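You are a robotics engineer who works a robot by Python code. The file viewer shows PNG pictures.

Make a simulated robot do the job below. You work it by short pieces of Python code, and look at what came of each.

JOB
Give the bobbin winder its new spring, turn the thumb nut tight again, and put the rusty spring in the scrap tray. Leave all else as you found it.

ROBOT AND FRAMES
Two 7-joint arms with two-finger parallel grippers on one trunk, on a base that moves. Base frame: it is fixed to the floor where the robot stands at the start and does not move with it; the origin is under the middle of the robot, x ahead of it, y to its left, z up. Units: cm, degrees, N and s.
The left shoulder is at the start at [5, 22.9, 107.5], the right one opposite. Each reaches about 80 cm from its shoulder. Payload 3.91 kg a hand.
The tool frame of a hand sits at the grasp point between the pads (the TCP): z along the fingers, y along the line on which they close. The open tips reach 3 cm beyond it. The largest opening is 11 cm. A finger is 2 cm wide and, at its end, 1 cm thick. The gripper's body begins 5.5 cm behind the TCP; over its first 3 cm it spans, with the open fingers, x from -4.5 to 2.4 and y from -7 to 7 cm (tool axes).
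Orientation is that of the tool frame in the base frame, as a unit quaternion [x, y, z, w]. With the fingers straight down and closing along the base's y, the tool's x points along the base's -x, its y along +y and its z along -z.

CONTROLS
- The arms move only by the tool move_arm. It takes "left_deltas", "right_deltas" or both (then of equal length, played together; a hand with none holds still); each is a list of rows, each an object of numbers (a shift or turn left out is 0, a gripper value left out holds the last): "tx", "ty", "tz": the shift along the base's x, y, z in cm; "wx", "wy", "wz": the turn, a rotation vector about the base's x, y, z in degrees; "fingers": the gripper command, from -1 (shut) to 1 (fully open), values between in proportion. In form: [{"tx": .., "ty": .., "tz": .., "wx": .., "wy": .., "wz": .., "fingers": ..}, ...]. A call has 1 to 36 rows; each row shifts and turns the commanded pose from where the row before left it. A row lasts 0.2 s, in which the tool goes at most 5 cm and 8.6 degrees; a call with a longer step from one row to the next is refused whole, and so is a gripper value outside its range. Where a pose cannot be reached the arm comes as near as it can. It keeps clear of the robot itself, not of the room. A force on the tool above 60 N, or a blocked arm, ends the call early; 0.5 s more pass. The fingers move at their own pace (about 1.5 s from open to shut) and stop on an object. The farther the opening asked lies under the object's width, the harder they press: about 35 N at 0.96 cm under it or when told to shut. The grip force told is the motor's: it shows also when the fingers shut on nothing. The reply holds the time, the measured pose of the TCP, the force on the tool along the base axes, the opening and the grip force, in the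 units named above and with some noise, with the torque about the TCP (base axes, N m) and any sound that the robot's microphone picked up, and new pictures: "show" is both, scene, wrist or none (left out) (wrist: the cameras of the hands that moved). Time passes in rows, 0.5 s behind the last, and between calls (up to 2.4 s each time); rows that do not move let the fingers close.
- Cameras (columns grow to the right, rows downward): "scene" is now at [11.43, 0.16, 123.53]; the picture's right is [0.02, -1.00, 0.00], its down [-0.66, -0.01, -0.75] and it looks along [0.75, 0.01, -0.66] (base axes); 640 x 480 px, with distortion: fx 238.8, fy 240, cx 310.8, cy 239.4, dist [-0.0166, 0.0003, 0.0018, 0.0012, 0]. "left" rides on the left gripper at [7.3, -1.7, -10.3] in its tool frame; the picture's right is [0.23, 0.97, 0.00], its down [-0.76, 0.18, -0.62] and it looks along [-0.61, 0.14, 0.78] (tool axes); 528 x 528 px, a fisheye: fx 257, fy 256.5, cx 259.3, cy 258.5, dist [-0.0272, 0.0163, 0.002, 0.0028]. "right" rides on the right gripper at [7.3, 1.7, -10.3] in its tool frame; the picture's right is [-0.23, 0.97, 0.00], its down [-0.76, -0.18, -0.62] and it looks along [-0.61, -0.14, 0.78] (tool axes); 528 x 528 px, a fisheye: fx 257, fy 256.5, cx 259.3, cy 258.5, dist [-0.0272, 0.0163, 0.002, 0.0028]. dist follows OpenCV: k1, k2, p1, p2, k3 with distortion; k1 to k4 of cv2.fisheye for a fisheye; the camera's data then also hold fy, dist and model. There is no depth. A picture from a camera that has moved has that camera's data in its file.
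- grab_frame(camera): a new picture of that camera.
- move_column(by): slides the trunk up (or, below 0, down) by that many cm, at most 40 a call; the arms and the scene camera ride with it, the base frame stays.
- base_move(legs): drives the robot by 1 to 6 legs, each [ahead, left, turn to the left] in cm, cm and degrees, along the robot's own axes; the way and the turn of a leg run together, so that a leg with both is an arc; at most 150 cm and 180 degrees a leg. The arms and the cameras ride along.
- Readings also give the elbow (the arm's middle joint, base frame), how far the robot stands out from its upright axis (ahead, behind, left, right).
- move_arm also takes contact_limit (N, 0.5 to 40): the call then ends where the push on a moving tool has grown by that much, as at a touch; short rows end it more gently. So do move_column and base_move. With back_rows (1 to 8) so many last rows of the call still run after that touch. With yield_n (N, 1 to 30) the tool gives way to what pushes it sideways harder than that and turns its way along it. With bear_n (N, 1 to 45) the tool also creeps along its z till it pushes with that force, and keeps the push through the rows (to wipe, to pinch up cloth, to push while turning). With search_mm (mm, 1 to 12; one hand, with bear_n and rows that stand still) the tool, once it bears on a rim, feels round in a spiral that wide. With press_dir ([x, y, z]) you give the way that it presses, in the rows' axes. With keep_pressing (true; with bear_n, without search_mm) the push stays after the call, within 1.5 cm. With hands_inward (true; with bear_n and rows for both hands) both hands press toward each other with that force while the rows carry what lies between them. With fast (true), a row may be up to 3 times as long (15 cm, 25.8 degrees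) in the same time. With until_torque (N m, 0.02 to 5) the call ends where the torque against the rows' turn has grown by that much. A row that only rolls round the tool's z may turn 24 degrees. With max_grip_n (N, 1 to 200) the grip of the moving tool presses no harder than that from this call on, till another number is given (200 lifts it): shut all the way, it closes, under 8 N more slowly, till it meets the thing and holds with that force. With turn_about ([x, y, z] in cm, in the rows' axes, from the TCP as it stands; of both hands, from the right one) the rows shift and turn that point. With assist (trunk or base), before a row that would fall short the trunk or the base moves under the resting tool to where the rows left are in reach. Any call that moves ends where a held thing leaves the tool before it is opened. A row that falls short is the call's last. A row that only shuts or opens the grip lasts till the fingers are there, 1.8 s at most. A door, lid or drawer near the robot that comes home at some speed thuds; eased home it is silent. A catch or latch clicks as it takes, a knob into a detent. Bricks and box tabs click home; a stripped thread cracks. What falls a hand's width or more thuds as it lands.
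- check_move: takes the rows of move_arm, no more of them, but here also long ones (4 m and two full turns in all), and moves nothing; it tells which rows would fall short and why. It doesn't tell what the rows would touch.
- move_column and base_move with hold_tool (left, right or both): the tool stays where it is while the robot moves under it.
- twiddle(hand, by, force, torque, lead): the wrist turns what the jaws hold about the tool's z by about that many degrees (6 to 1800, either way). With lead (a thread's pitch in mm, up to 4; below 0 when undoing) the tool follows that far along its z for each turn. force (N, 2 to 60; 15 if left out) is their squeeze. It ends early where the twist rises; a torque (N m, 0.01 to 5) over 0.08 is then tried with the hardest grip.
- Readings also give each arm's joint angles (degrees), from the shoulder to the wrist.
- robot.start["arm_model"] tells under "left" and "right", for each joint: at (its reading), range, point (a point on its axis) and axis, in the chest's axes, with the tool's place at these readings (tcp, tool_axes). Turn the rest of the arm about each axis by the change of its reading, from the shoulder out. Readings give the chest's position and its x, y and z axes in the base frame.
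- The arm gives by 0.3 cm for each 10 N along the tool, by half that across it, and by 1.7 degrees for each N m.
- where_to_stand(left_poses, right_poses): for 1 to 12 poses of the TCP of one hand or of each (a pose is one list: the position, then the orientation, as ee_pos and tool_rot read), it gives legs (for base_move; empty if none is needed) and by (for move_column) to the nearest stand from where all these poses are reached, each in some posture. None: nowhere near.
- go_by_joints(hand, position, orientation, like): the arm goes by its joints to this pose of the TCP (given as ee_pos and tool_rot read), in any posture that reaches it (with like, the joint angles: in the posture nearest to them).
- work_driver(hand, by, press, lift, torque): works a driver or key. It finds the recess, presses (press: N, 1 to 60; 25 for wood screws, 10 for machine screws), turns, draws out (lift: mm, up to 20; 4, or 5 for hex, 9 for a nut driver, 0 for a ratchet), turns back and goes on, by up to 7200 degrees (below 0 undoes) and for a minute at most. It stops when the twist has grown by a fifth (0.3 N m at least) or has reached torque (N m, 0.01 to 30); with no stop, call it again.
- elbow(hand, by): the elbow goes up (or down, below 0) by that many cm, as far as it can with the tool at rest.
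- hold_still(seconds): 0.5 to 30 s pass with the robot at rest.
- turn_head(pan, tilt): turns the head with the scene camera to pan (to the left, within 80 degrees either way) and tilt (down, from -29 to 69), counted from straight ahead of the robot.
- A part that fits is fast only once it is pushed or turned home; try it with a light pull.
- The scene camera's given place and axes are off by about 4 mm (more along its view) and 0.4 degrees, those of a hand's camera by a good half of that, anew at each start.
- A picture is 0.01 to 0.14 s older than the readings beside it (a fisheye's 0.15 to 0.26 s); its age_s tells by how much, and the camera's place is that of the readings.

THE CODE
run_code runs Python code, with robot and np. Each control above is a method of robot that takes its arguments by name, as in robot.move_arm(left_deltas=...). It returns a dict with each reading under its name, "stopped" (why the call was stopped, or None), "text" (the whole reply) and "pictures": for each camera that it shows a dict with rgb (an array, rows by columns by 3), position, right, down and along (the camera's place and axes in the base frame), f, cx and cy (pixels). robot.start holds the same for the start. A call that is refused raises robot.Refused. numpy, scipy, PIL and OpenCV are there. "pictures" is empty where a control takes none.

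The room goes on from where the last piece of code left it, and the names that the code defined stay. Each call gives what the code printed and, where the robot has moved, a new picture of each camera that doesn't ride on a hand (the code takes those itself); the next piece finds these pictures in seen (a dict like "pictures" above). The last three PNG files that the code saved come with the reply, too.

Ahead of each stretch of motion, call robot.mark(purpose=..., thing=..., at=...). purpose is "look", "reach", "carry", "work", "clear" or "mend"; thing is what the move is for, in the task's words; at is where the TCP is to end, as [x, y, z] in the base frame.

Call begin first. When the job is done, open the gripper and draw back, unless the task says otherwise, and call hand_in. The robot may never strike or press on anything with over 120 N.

Request:
begin()

```text
The code runs in /workdir/runs/start0.
t: 0.0
left_ee_pos: [49.7, 9.74, 102.0]
left_tool_rot: [0.0, 1.0, 0.001, 0.0]
left_contact_force: [0.0, 0.1, 0.7]
left_torque: [0.02, 0.0, 0.04]
left_gripper_width: 11.01
left_finger_force: 0.1
left_joint angles: [89.8, 21.2, -64.5, 82.5, 86.2, -115.2, 60.4]
left_elbow: [34.58, 32.5, 108.33]
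right_ee_pos: [34.78, -23.02, 98.74]
right_tool_rot: [0.001, 1.0, 0.0, 0.0]
right_contact_force: [-0.5, -0.7, 0.8]
right_torque: [0.0, 0.02, -0.01]
right_gripper_width: 11.0
right_finger_force: 0.1
right_joint angles: [77.2, 55.8, -53.4, 125.7, -80.3, 115.2, -110.2]
right_elbow: [23.75, -47.66, 104.71]
trunk travel left (down, up): [-29.5, 20.8]
robot x, y, heading: [0.14, -0.25, -0.1]
stands out: [54.4, 29.5, 39.6, 54.6]
chest position: [-0.03, -0.02, 107.54]
chest axes: [[1.0, 0.0, 0.0], [0.0, 1.0, 0.0], [0.0, 0.0, 1.0]]
head pan, tilt: [1.1, 41.3]
at 0 s; pictures: scene
```

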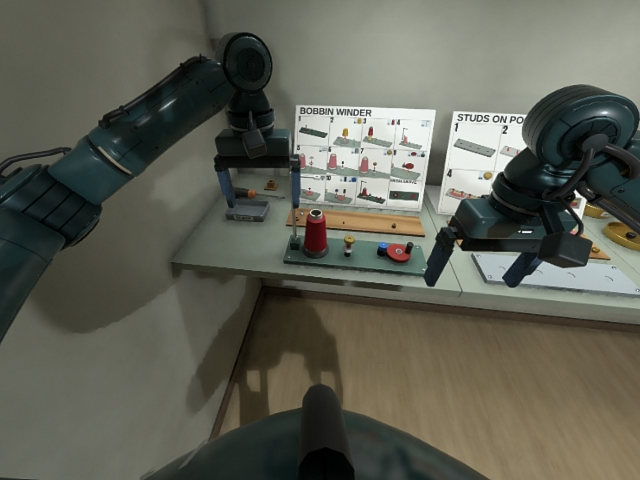

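```python
from PIL import Image
import cv2
def save(p,name,crop=None,scale=1):
    a=p['rgb'] if isinstance(p,dict) else p
    if crop: a=a[crop[1]:crop[3],crop[0]:crop[2]]
    im=Image.fromarray(np.asarray(a).astype(np.uint8))
    if scale!=1: im=im.resize((int(im.width*scale),int(im.height*scale)),Image.LANCZOS)
    im.save(name)
print(robot.start.keys())
print(robot.start['arm_model'])
r=robot.grab_frame(camera='scene'); print(r.keys()); 
S0=r['pictures']['scene']
print({k:v for k,v in S0.items() if k!='rgb'})
L0=robot.grab_frame(camera='left')['pictures']['left']
R0=robot.grab_frame(camera='right')['pictures']['right']
print({k:v for k,v in L0.items() if k!='rgb'})
save(S0,'s.png',(200,90,460,300),4)
save(L0,'l.png',None,2);save(R0,'r.png',None,2)
```

```text
dict_keys(['stopped', 'text', 't', 'left_ee_pos', 'left_tool_rot', 'left_contact_force', 'left_torque', 'left_gripper_width', 'left_finger_force', 'left_joint angles', 'left_elbow', 'right_ee_pos', 'right_tool_rot', 'right_contact_force', 'right_torque', 'right_gripper_width', 'right_finger_force', 'right_joint angles', 'right_elbow', 'trunk travel left (down, up)', 'robot x, y, heading', 'stands out', 'chest position', 'chest axes', 'head pan, tilt', 'pictures', 'arm_model'])
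{'left': {'at': [89.83, 21.21, -64.51, 82.45, 86.25, -115.17, 60.37], 'range': [[-66.0, 170.0], [-23.0, 147.0], [-147.0, 147.0], [2.0, 144.0], [-164.0, 164.0], [-115.0, 115.0], [-172.0, 172.0]], 'point': [[5.0, 16.46, 0.0], [5.0, 22.9, 0.0], [13.67, 26.26, -0.03], [34.56, 32.43, 0.77], [40.61, 25.82, 4.73], [49.74, 9.77, 13.41], [49.74, 9.77, 7.91]], 'axis': [[0.0, -1.0, 0.0], [0.003, 0.0, 1.0], [-0.9323, -0.3618, 0.0028], [0.1529, -0.4012, -0.9031], [-0.4475, 0.7867, -0.4252], [-0.8692, -0.4944, 0.0], [0.0, 0.0, 1.0]], 'slides': [False, False, False, False, False, False, False], 'tcp': [49.74, 9.77, -5.59], 'tool_axes': [[-1.0, 0.0, 0.0], [0.0, 1.0, 0.0], [0.0, 0.0, -1.0]]}, 'right': {'at': [77.24, 55.83, -53.42, 125.74, -80.25, 115.16, -110.22], 'range': [[-66.0, 170.0], [-23.0, 147.0], [-147.0, 147.0], [2.0, 144.0], [-164.0, 164.0], [-115.0, 115.0], [-172.0, 172.0]], 'point': [[5.0, -16.46, 0.0], [5.0, -22.9, 0.0], [10.09, -30.59, -1.15], [23.54, -47.65, -2.97], [28.34, -40.31, 1.41], [34.72, -22.98, 10.09], [34.72, -22.98, 4.59]], 'axis': [[0.0, -1.0, 0.0], [-0.2208, 0.0, -0.9753], [0.5478, -0.8274, -0.124], [-0.3037, -0.3347, 0.892], [0.3128, 0.8493, 0.4252], [-0.9384, 0.3456, 0.0], [0.0, 0.0, -1.0]], 'slides': [False, False, False, False, False, False, False], 'tcp': [34.72, -22.98, -8.91], 'tool_axes': [[-1.0, -0.0001, 0.0], [-0.0001, 1.0, 0.0], [0.0, 0.0, -1.0]]}}
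dict_keys(['stopped', 'text', 'taken', 'pictures'])
{'position': array([ 11.43,   0.16, 123.53]), 'right': array([ 0.019 , -0.9998,  0.    ]), 'down': array([-0.6597, -0.0125, -0.7514]), 'along': array([ 0.7513,  0.0143, -0.6598]), 'f': 238.8, 'cx': 310.8, 'cy': 239.4, 'fy': 240.0, 'dist': array([-0.0166,  0.0003,  0.0018,  0.0012,  0.    ]), 'model': 'radial', 'age_s': 0.042}
{'position': array([ 42.4 ,   8.06, 112.09]), 'right': array([-2.275e-01,  9.737e-01, -8.000e-04]), 'down': array([0.7611, 0.1783, 0.6237]), 'along': array([ 0.6075,  0.1413, -0.7816]), 'f': 257.0, 'cx': 259.3, 'cy': 258.5, 'fy': 256.5, 'dist': array([-0.0272,  0.0163,  0.002 ,  0.0028]), 'model': 'fisheye', 'age_s': 0.188}
at 0 s; pictures: s.png, l.png, r.png
```

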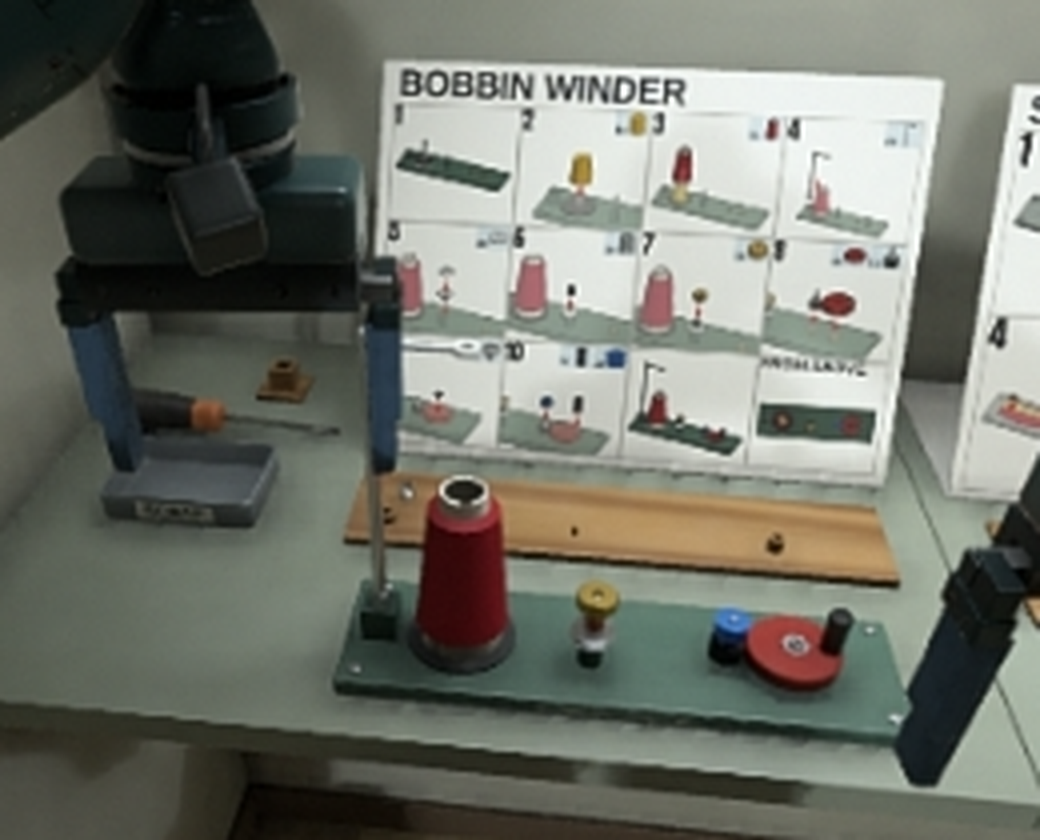

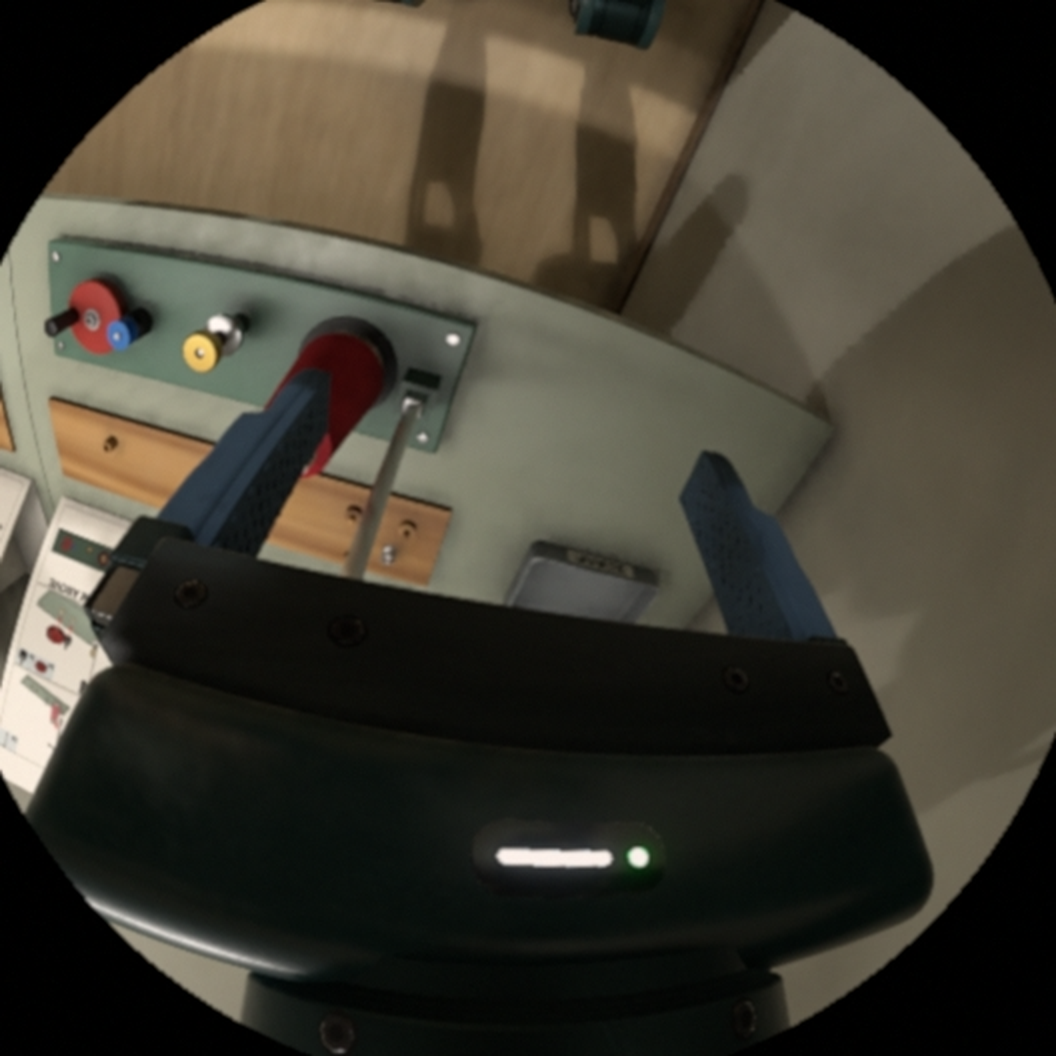

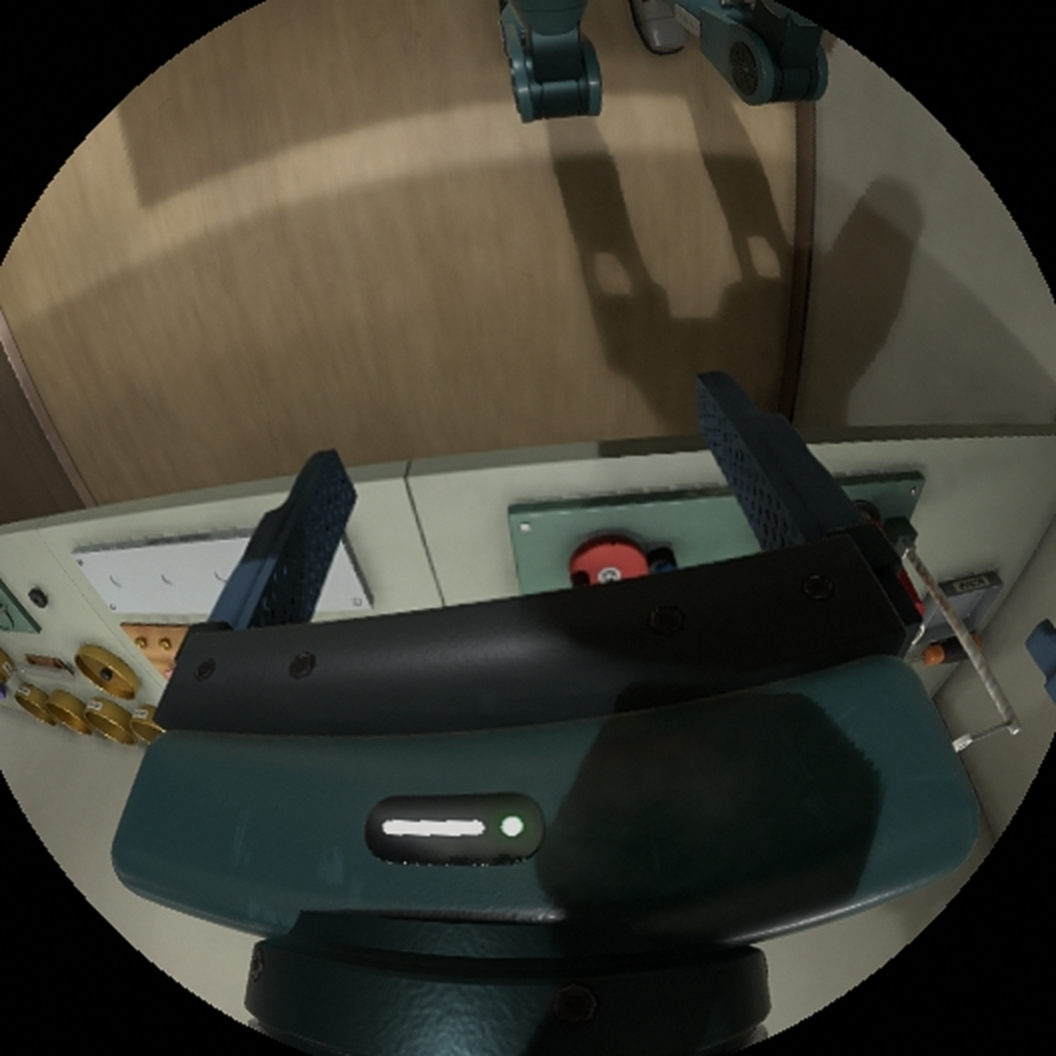

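```python
from scipy.spatial.transform import Rotation as Rot
def K(p): return np.array([[p['f'],0,p['cx']],[0,p['fy'],p['cy']],[0,0,1.]])
def ray(p,u,v):
    pt=np.array([[[u,v]]],float)
    if p['model']=='fisheye':
        x=(u-p['cx'])/p['f']; y=(v-p['cy'])/p['fy']; td=np.hypot(x,y); k=p['dist']; th=td
        for i in range(30):
            f=th*(1+k[0]*th**2+k[1]*th**4+k[2]*th**6+k[3]*th**8)-td
            df=1+3*k[0]*th**2+5*k[1]*th**4+7*k[2]*th**6+9*k[3]*th**8
            th-=f/df
        s=np.sin(th)/max(td,1e-9); c=np.array([x*s,y*s,np.cos(th)])
    else:
        n=cv2.undistortPoints(pt,K(p),np.array(p['dist'],float))[0,0]; c=np.array([n[0],n[1],1])
    d=c[0]*np.array(p['right'])+c[1]*np.array(p['down'])+c[2]*np.array(p['along'])
    return np.array(p['position'],float),d/np.linalg.norm(d)
def proj(p,X):
    X=np.atleast_2d(np.array(X,float))-np.array(p['position'])
    c=np.stack([X@p['right'],X@p['down'],X@p['along']],1)
    if p['model']=='fisheye':
        r=np.hypot(c[:,0],c[:,1]); th=np.arctan2(r,c[:,2]);k=p['dist']
        td=th*(1+k[0]*th**2+k[1]*th**4+k[2]*th**6+k[3]*th**8)
        o=np.stack([p['cx']+p['f']*td*c[:,0]/np.maximum(r,1e-9),p['cy']+p['fy']*td*c[:,1]/np.maximum(r,1e-9)],1)
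    else:
        o=cv2.projectPoints(c.reshape(-1,1,3),np.zeros(3),np.zeros(3),K(p),np.array(p['dist'],float))[0].reshape(-1,2)
    return o if len(o)>1 else o[0]
def onz(p,u,v,z):
    o,d=ray(p,u,v); return o+d*(z-o[2])/d[2]
def tri(*obs):
    A=np.zeros((3,3));b=np.zeros(3);rs=[]
    for p,u,v in obs:
        o,d=ray(p,u,v);M=np.eye(3)-np.outer(d,d);A+=M;b+=M@o;rs.append((o,M))
    X=np.linalg.solve(A,b)
    return X.round(2),[round(float(np.linalg.norm(M@(X-o))),2) for o,M in rs]
def avg(cam,n=8):
    ps=[robot.grab_frame(camera=cam)['pictures'][cam] for i in range(n)]
    p=dict(ps[-1]);p['rgb']=np.mean([q['rgb'].astype(float) for q in ps],0)
    for k in ('position','right','down','along'): p[k]=np.mean([q[k] for q in ps],0)
    return p
def zoom(p,name,crop,scale,gain=1.0,step=10,marks=None,gamma=1.0):
    a=np.clip(255*(np.asarray(p['rgb'],float)*gain/255)**gamma,0,255)[crop[1]:crop[3],crop[0]:crop[2]].astype(np.uint8)
    im=cv2.resize(a,None,fx=scale,fy=scale,interpolation=cv2.INTER_CUBIC)
    im=np.ascontiguousarray(im)
    for u in range(-(-crop[0]//step)*step,crop[2],step):
        x=int((u-crop[0]+.5)*scale); cv2.line(im,(x,0),(x,8),(255,255,0),1); cv2.putText(im,str(u),(x-12,22),0,0.4,(255,255,0),1)
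    for v in range(-(-crop[1]//step)*step,crop[3],step):
        y=int((v-crop[1]+.5)*scale); cv2.line(im,(0,y),(8,y),(255,255,0),1); cv2.putText(im,str(v),(10,y+4),0,0.4,(255,255,0),1)
    if marks is not None:
        for m in np.atleast_2d(marks):
            cv2.circle(im,(int(round((m[0]-crop[0]+.5)*scale)),int(round((m[1]-crop[1]+.5)*scale))),1,(0,255,255),-1)
    Image.fromarray(im).save(name)
S0=avg('scene');L0=avg('left');R0=avg('right')
zoom(S0,'a.png',(280,200,400,275),9)
zoom(S0,'b.png',(290,100,440,215),7)
zoom(L0,'c.png',(10,120,240,300),5)
```

```text
at 0 s; pictures: a.png, b.png, c.png
```

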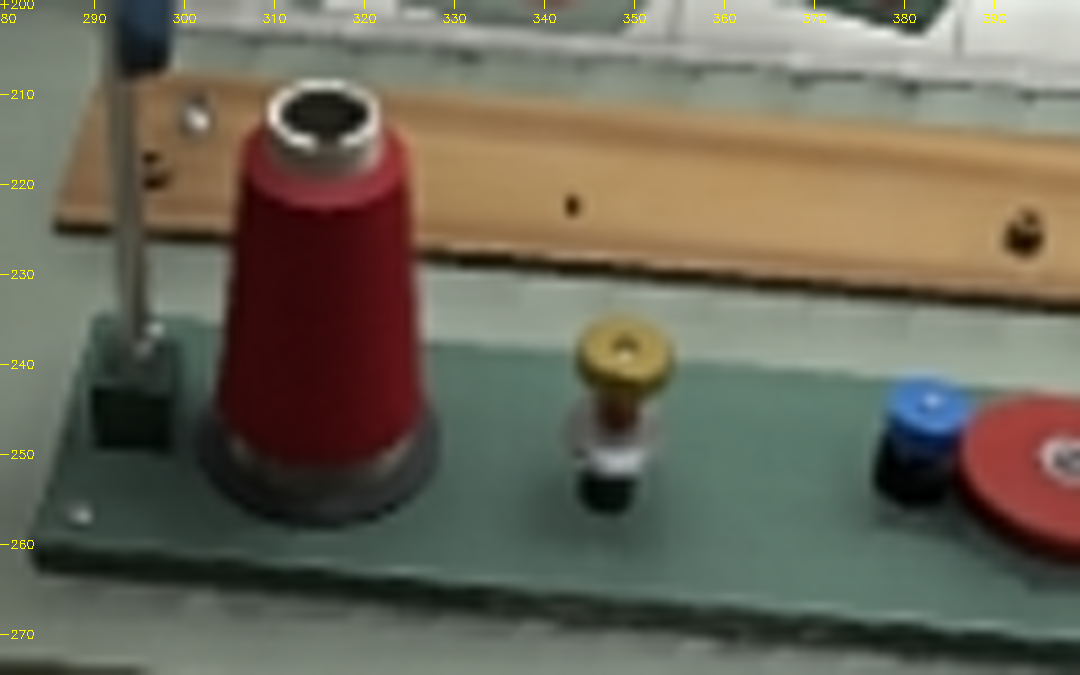

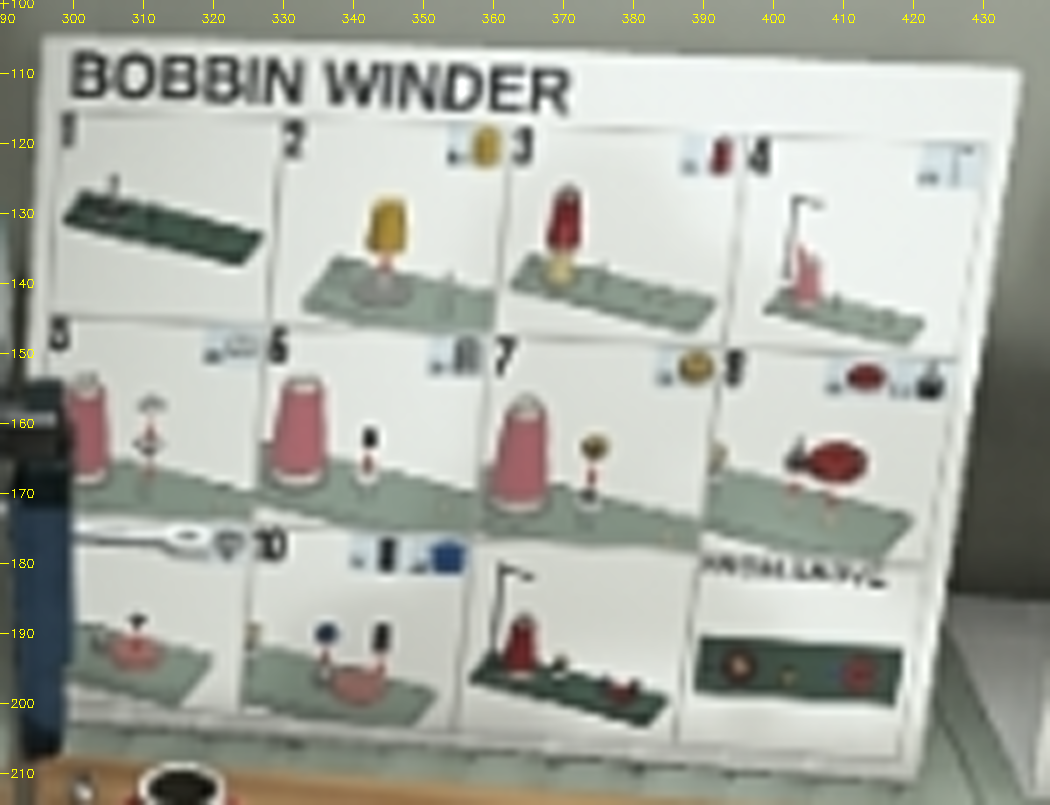

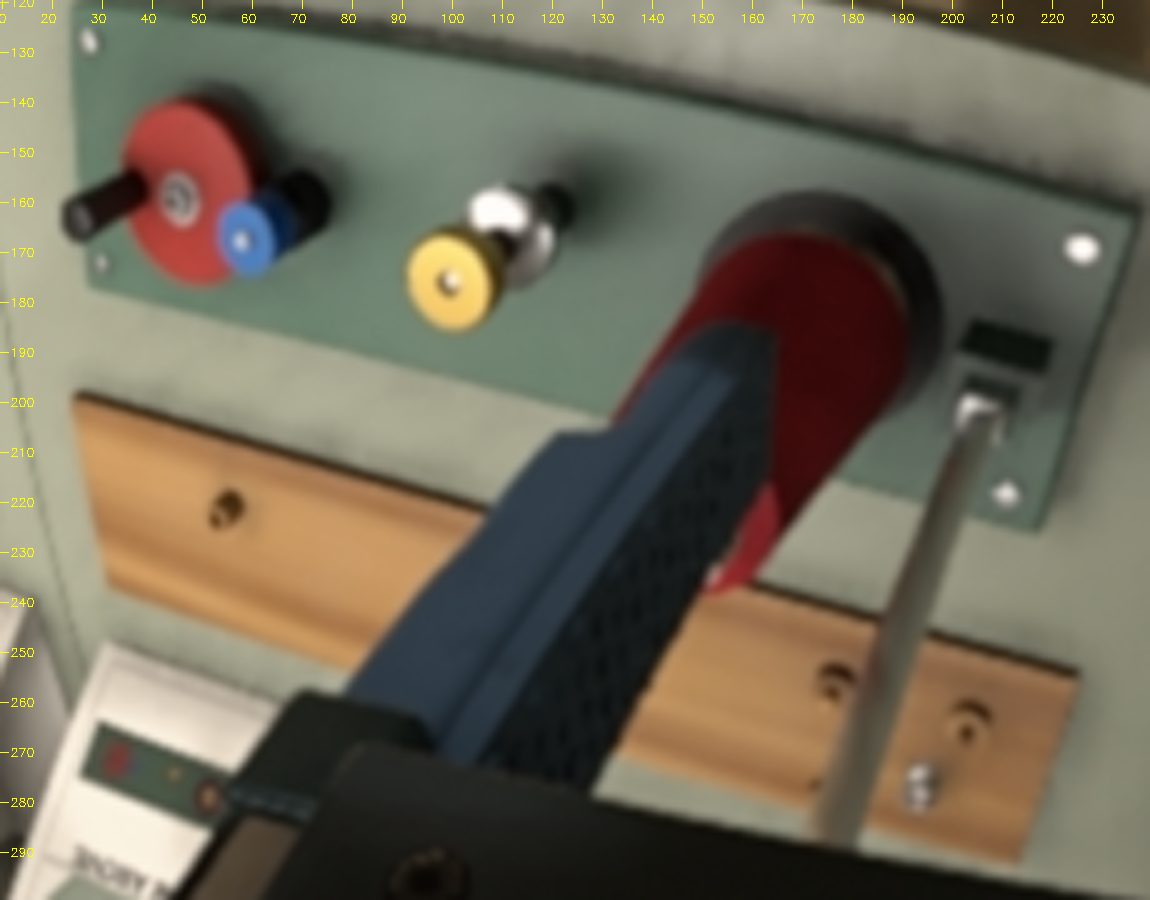

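```python
print('nut top',tri((S0,349,238.3),(L0,99.7,175.8)))
print('blue',tri((S0,383,244.2),(L0,58,167.5)))
print('red c',tri((S0,398.5,250.7),(L0,45.5,159.3),(R0,304.5,287.5)))
print('screw FL',tri((S0,288.5,256.6),(L0,226,169),(R0,458,244.5)))
print('screw BL',tri((S0,296.7,236),(L0,210.7,218.3)))
print('new spring',tri((S0,301.5,212.5),(L0,193.7,277)))
print('wood FL',tri((S0,285.5,223.5),(L0,225,254.5)))
print('peg1',tri((S0,296.3,218),(L0,203,265)))
print('peg R',tri((S0,393.3,225),(L0,54.5,222)))
print('rod base',tri((S0,295.3,238),(L0,205,201)))
zoom(S0,'a.png',(200,150,320,240),9)
zoom(R0,'b.png',(400,220,528,400),6)
zoom(L0,'c.png',(150,220,350,330),5)
```

```text
nut top (array([54.13, -8.17, 86.73]), [0.21, 0.21])
blue (array([ 54.3 , -16.55,  84.9 ]), [0.23, 0.23])
red c (array([ 54.06, -20.76,  83.06]), [0.31, 0.16, 0.16])
screw FL (array([53.17,  6.43, 81.45]), [0.24, 0.15, 0.15])
screw BL (array([61.3 ,  5.18, 80.79]), [0.21, 0.21])
new spring (array([72.91,  4.02, 80.84]), [0.28, 0.28])
wood FL (array([67.05,  8.51, 80.83]), [0.16, 0.16])
peg1 (array([69.71,  5.41, 81.03]), [0.28, 0.28])
peg R (array([ 65.89, -22.48,  81.82]), [0.22, 0.22])
rod base (array([56.81,  4.79, 84.17]), [0.15, 0.15])
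at 0 s; pictures: a.png, b.png, c.png
```

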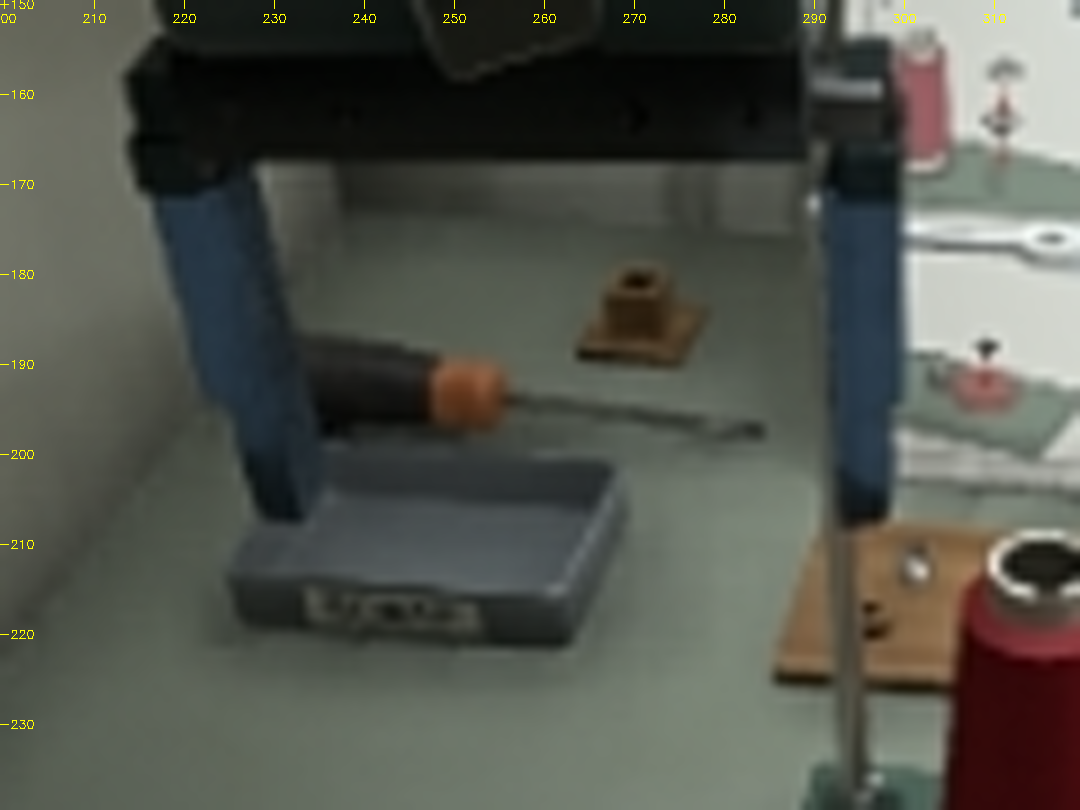

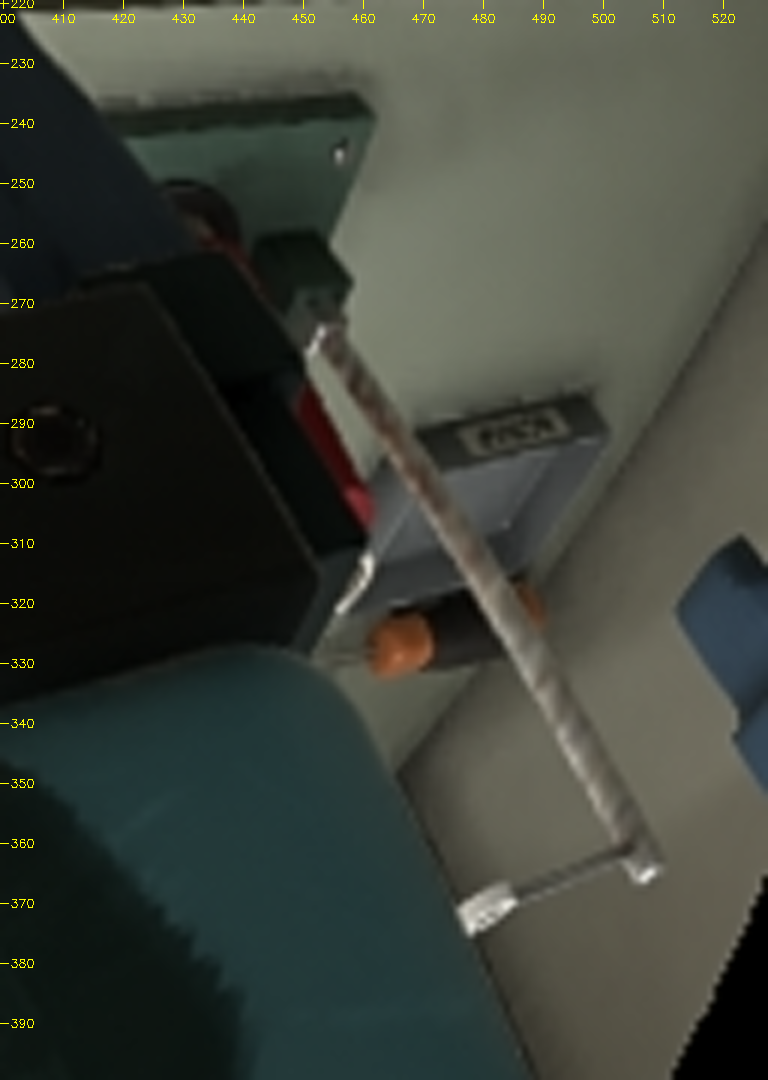

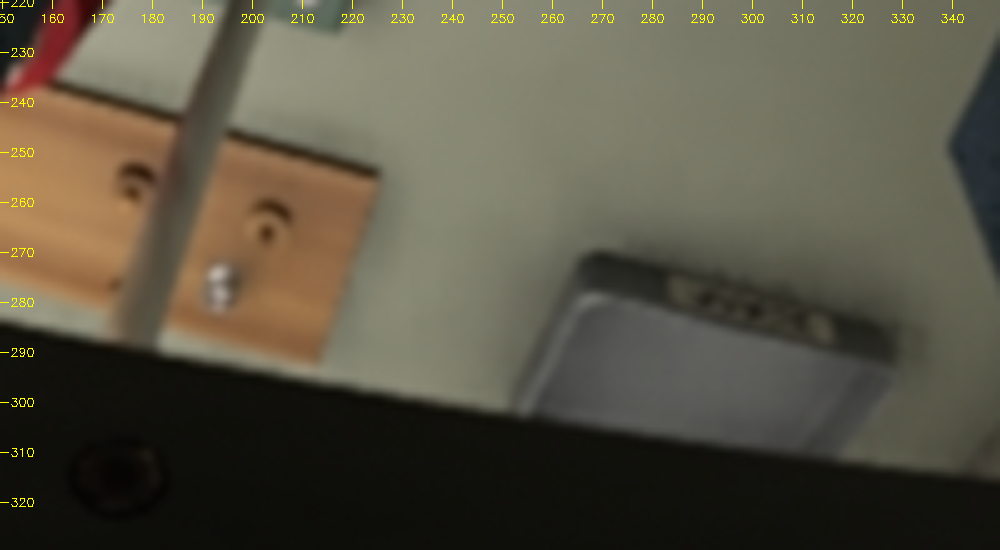

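```python
def onx(p,u,v,x):
    o,d=ray(p,u,v); return (o+d*(x-o[0])/d[0]).round(2)
print('mast top',onx(R0,507,365,56.8), 'mast base',onx(R0,454,275,56.8))
print('eye',onx(R0,480.5,371,56.0))
print('cone top',onx(S0,315.5,212.3,56.0),'cone base',onz(S0,315,249,81.6))
for n,(u,v) in dict(benchFL=(171,262),benchF=(461,291),benchF2=(300,274),benchBL=(237,172),signBL=(293,202),signBR=(421,211),trayFL=(226,219),trayFR=(263,221),plateFL=(283.5,263),plateFR=(424,276),woodFR=(425,236),woodBR=(420,217),woodBL=(292,208)).items():
    print(n,onz(S0,u,v,80).round(1))
for n,(u,v) in dict(trayFL=(225,213.5),trayFR=(263,216),trayBR=(269,201)).items(): print(n,onz(S0,u,v,82).round(1))
print('tray FR top',tri((S0,263,216),(L0,265,277)),'FL top',tri((S0,225,213.5),(L0,329,293),(R0,501,292)))
print('bench FL',tri((S0,171,262),(L0,416,214)))
print('sign BR',tri((S0,421,211),(L0,31,248)))
for u,v in [(262,288),(240,365),(215,432),(600,328)]: print('floor',onz(S0,u,v,0).round(1))
# sign top corners: on planes perpendicular to its foot line
a=onz(S0,293,202,80);b=onz(S0,421,211,80);e=(b-a)/np.linalg.norm(b-a)
o,d=ray(S0,435.5,109.5); t=((b-o)@e)/(d@e); print('sign TR',o+t*d)
save(S0,'a.png',None,2)
```

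```text
mast top [ 56.8    4.27 102.15] mast base [56.8   4.57 84.76]
eye [ 56.    -0.74 101.56]
cone top [ 5.600e+01 -5.000e-02  9.252e+01] cone base [ 5.55118842e+01 -6.97110759e-02  8.16000000e+01]
benchFL [51.8 36.1 80. ]
benchF [ 44.3 -32.7  80. ]
benchF2 [48.6  3.4 80. ]
benchBL [102.1  32.1  80. ]
signBL [79.9  7.5 80. ]
signBR [ 75.4 -33.9  80. ]
trayFL [70.  27.3 80. ]
trayFR [69.1 15.8 80. ]
plateFL [52.   7.7 80. ]
plateFR [ 48.5 -25.8  80. ]
woodFR [ 63.1 -31.   80. ]
woodBR [ 72.2 -32.6  80. ]
woodBL [76.3  7.5 80. ]
trayFL [70.  27.2 82. ]
trayFR [68.9 15.5 82. ]
trayBR [77.2 14.9 82. ]
tray FR top (array([69.67, 15.5 , 81.5 ]), [0.15, 0.15]) FL top (array([70.83, 27.31, 81.82]), [0.34, 0.13, 0.43])
bench FL (array([52.97, 37.19, 78.86]), [0.12, 0.12])
sign BR (array([ 74.91, -33.67,  80.57]), [0.18, 0.18])
floor [104.8  33.1   0. ]
floor [58.2 36.   0. ]
floor [31.8 40.2  0. ]
floor [  80.7 -160.9    0. ]
sign TR [ 90.78209713 -35.57566044 105.99332534]
at 0 s; pictures: a.png
```

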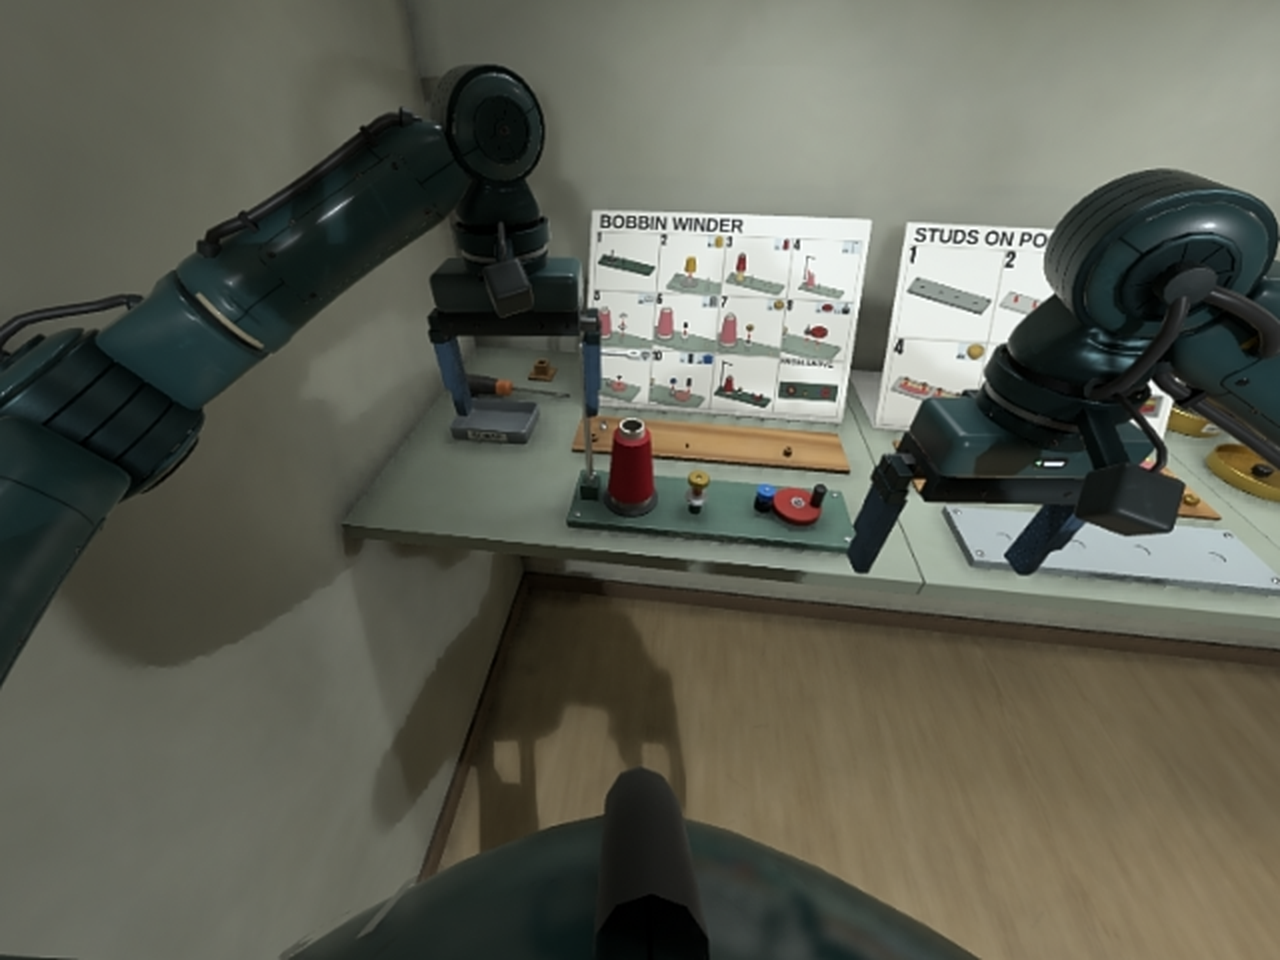

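```python
st=robot.start
def T(r,h): return np.array(r[h+'_ee_pos'],float),Rot.from_quat(r[h+'_tool_rot']).as_matrix()
def boxpts(x0,x1,y0,y1,z0,z1,n=15):
    P=[]
    for t in np.linspace(0,1,n):
        for y in(y0,y1):
            for z in(z0,z1):P.append([x0+t*(x1-x0),y,z])
        for x in(x0,x1):
            for z in(z0,z1):P.append([x,y0+t*(y1-y0),z])
            for y in(y0,y1):P.append([x,y,z0+t*(z1-z0)])
    return np.array(P)
B=boxpts(-4.5,2.4,-6,6,-11,-7.5)
p,R=T(st,'left'); zoom(S0,'a.png',(190,60,320,215),6,gamma=0.6,marks=proj(S0,p+B@R.T))
p,R=T(st,'right'); zoom(S0,'b.png',(410,140,610,300),5,gamma=0.6,marks=proj(S0,p+B@R.T))
def Rdown(hd):
    a=np.radians(hd); x=np.array([np.cos(a),np.sin(a),0]); z=np.array([0,0,-1.]); return np.stack([x,np.cross(z,x),z],1)
def q(hd): return list(Rot.from_matrix(Rdown(hd)).as_quat())
r=robot.where_to_stand(left_poses=[[54.1,-8.2,87]+q(230),[73,20,85]+q(180),[72.9,4,84]+q(180),[73,20,107]+q(180)],right_poses=[[54.1,-8.2,89]+q(150),[54.1,-8.2,89]+q(240)])
print(r['text'])
```

```text
legs: [[22.5, -7.5, 0.0]]
by: 0.0
at 0 s; pictures: scene, a.png, b.png
```

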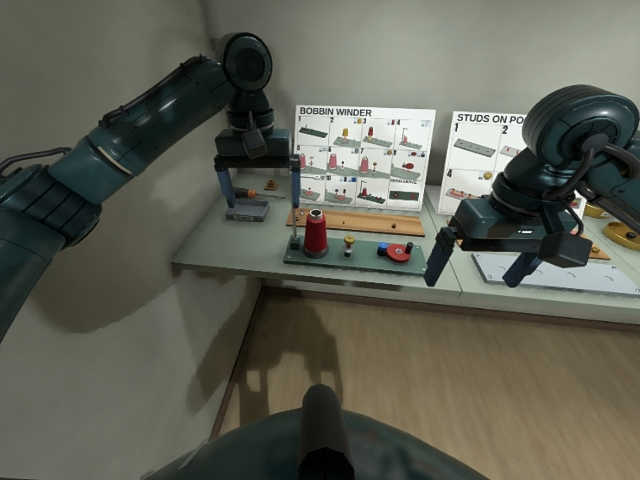

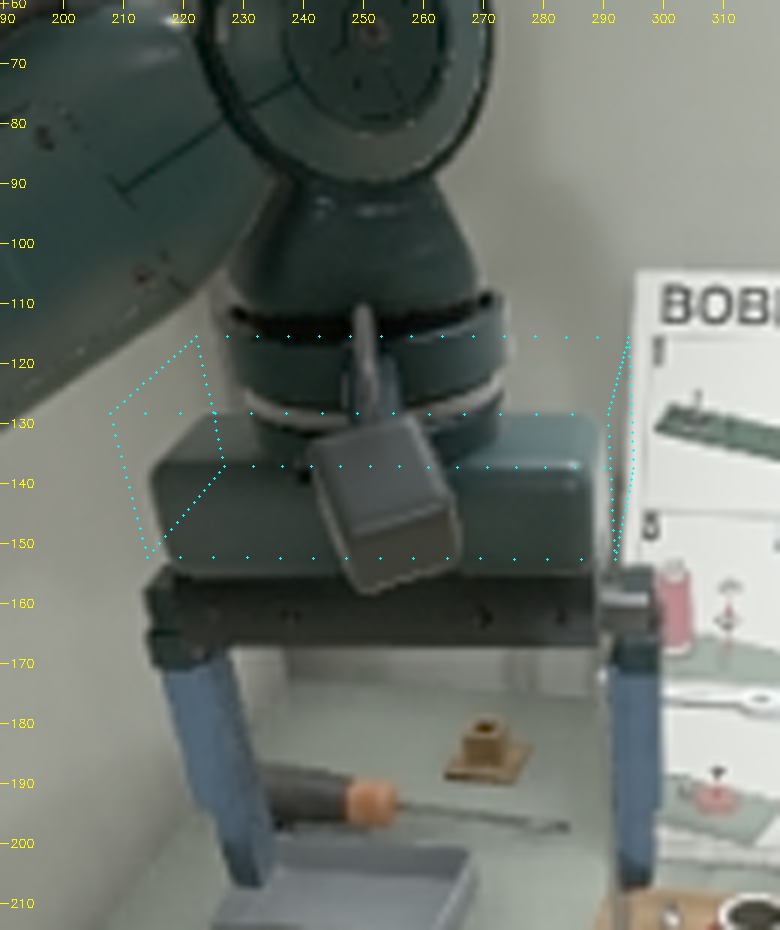

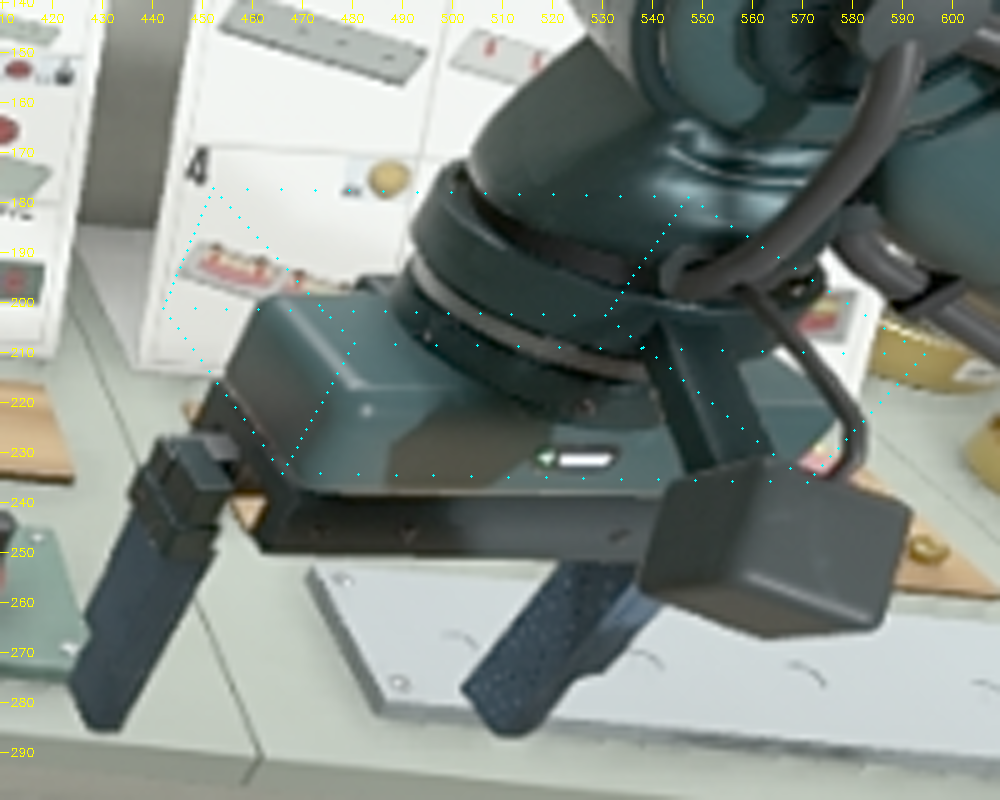

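```python
print('knee',tri((R0,395,50),(L0,308,20)),tri((R0,280,58),(L0,200,2)))
def rd(r,h=None):
    print('t',r.get('t'),'stopped:',r['stopped'])
    for hh in ([h] if h else ['left','right']):
        p,R=T(r,hh)
        print(hh,p,'hd',round(np.degrees(np.arctan2(R[1,0],R[0,0]))%360,1),'z',R[:,2].round(3),'F',r[hh+'_contact_force'],'M',r[hh+'_torque'],'w',r[hh+'_gripper_width'],'g',r[hh+'_finger_force'],'\n  J',r[hh+'_joint angles'],'elb',r[hh+'_elbow'])
    print('chest',r['chest position'],'base',r['robot x, y, heading'],'out',r['stands out'])
    ex={k:v for k,v in r.items() if k not in st}
    if ex: print(ex)
robot.mark(purpose='reach',thing='thumb nut',at=[34.8,-23,114.7])
r=robot.move_column(by=16); rd(r)
S1=avg('scene',4);L1=avg('left',4);R1=avg('right',4)
save(L1,'l.png',None,2);save(R1,'r.png',None,2)
```

```text
knee (array([20.9 , 15.15, 43.23]), [0.03, 0.03]) (array([ 19.8 , -13.9 ,  36.12]), [0.49, 0.49])
t 2.5 stopped: None
left [ 49.72   9.7  117.88] hd 180.0 z [ 0.     0.002 -1.   ] F [-0.2, -0.2, -0.5] M [0.04, 0.02, -0.04] w 11.01 g 0.0 
  J [89.7, 21.2, -64.5, 82.4, 86.2, -115.2, 60.3] elb [34.63, 32.16, 124.38]
right [ 34.73 -23.02 114.56] hd 179.9 z [ 0.  0. -1.] F [-0.7, 0.4, -0.8] M [0.02, 0.02, -0.01] w 11.0 g 0.1 
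  J [77.1, 55.9, -53.4, 125.8, -80.4, 115.1, -110.3] elb [23.34, -47.67, 120.48]
chest [0.07, -0.02, 123.61] base [0.14, -0.25, -0.1] out [54.4, 29.5, 39.6, 54.6]
at 2 s; pictures: scene, l.png, r.png
```

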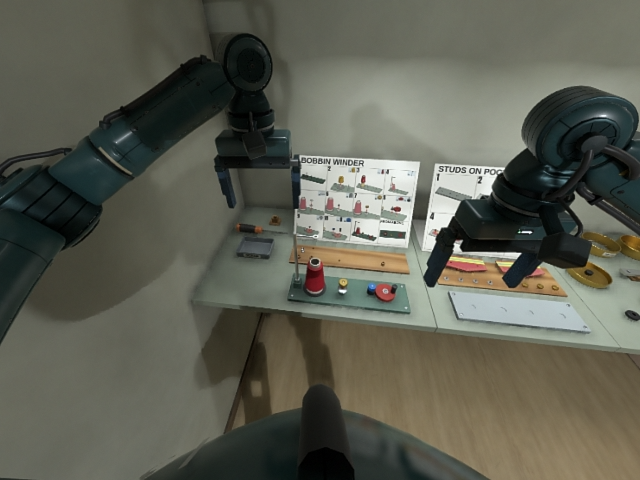

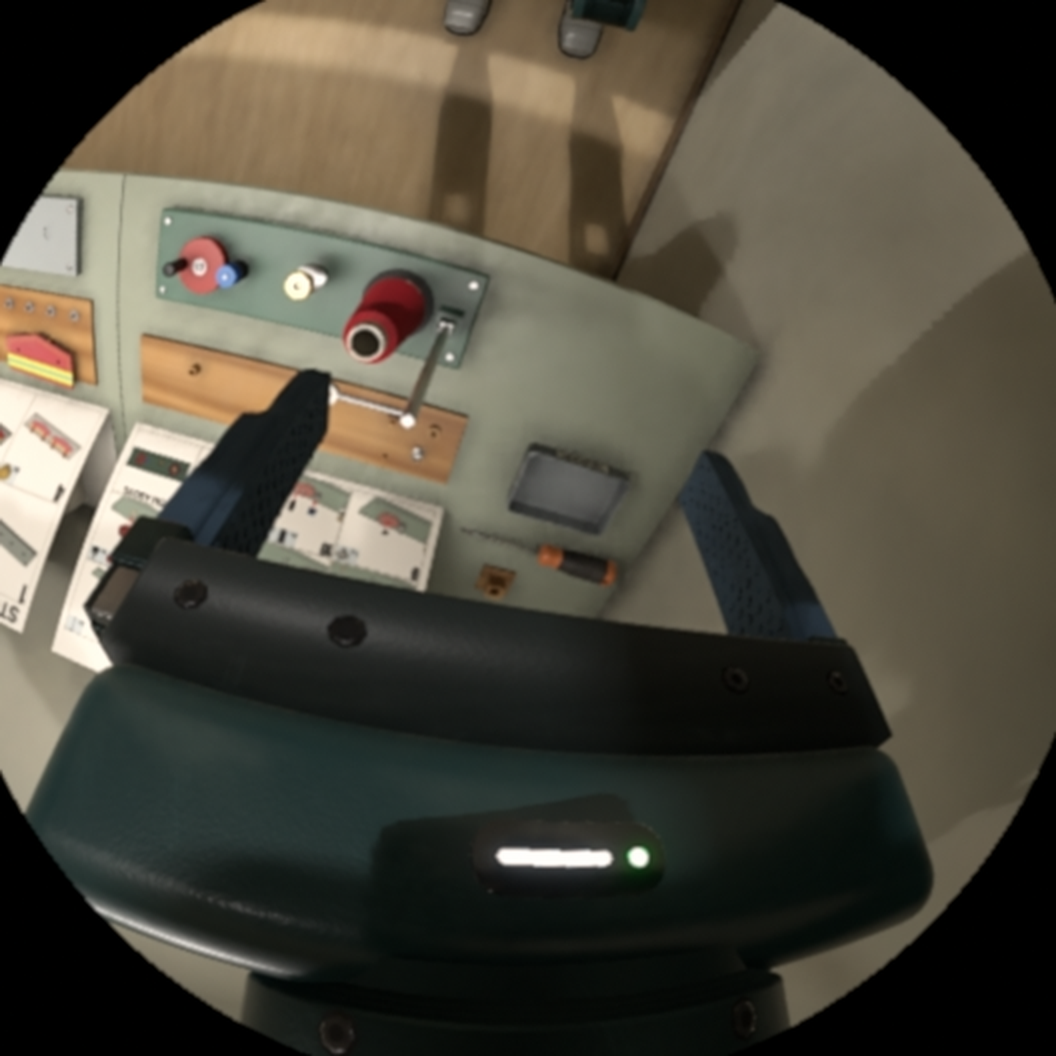

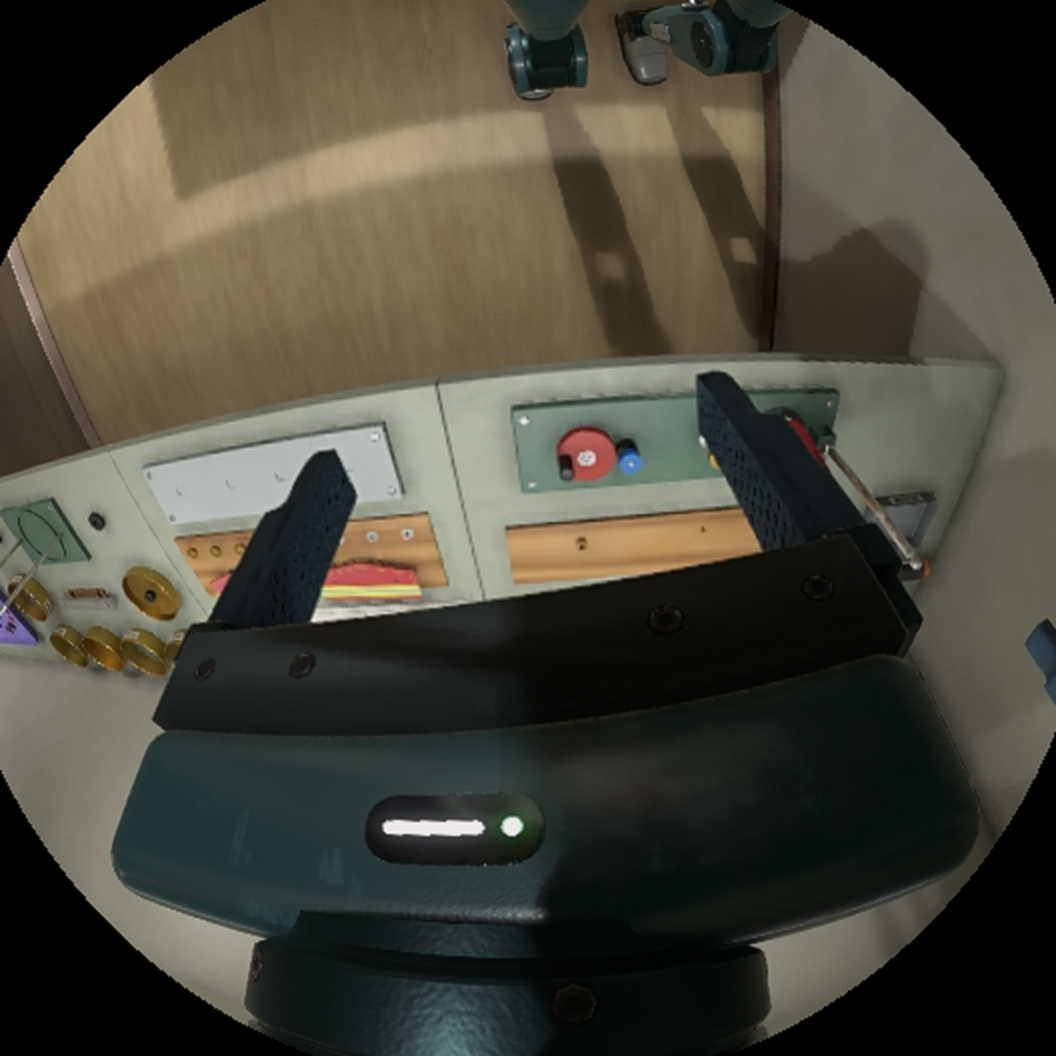

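```python
print('mast top',tri((R0,507,365),(L1,203.5,210),(R1,456.5,283)))
print('cone top',tri((S0,315.5,212.3),(L1,183,171)))
robot.mark(purpose='reach',thing='thumb nut',at=[52.3,-43.5,114.6])
r=robot.base_move(legs=[[21.5,-15.5,-6]]); rd(r)
S2=avg('scene',6);L2=avg('left',6);R2=avg('right',6)
save(L2,'l.png',None,2);save(R2,'r.png',None,2)
```

```text
mast top (array([ 57.43,   4.69, 101.89]), [0.15, 0.15, 0.24])
cone top (array([56.7, -0.2, 92.1]), [0.16, 0.16])
t 4.6 stopped: None
left [ 70.86 -11.97 118.07] hd 173.7 z [ 0.  0. -1.] F [-0.7, -0.4, -0.4] M [-0.05, 0.01, 0.0] w 11.01 g 0.0 
  J [89.8, 21.1, -64.5, 82.4, 86.2, -115.2, 60.3] elb [58.41, 12.13, 124.39]
right [ 52.26 -42.91 114.66] hd 173.6 z [ 0.  0. -1.] F [-0.7, 0.1, 0.7] M [0.0, -0.06, 0.02] w 11.0 g 0.0 
  J [77.1, 55.9, -53.3, 125.7, -80.3, 115.2, -110.3] elb [38.62, -66.22, 120.62]
chest [20.42, -16.32, 123.63] base [20.38, -16.51, -6.4] out [54.3, 29.5, 39.7, 54.5]
at 5 s; pictures: scene, l.png, r.png
```

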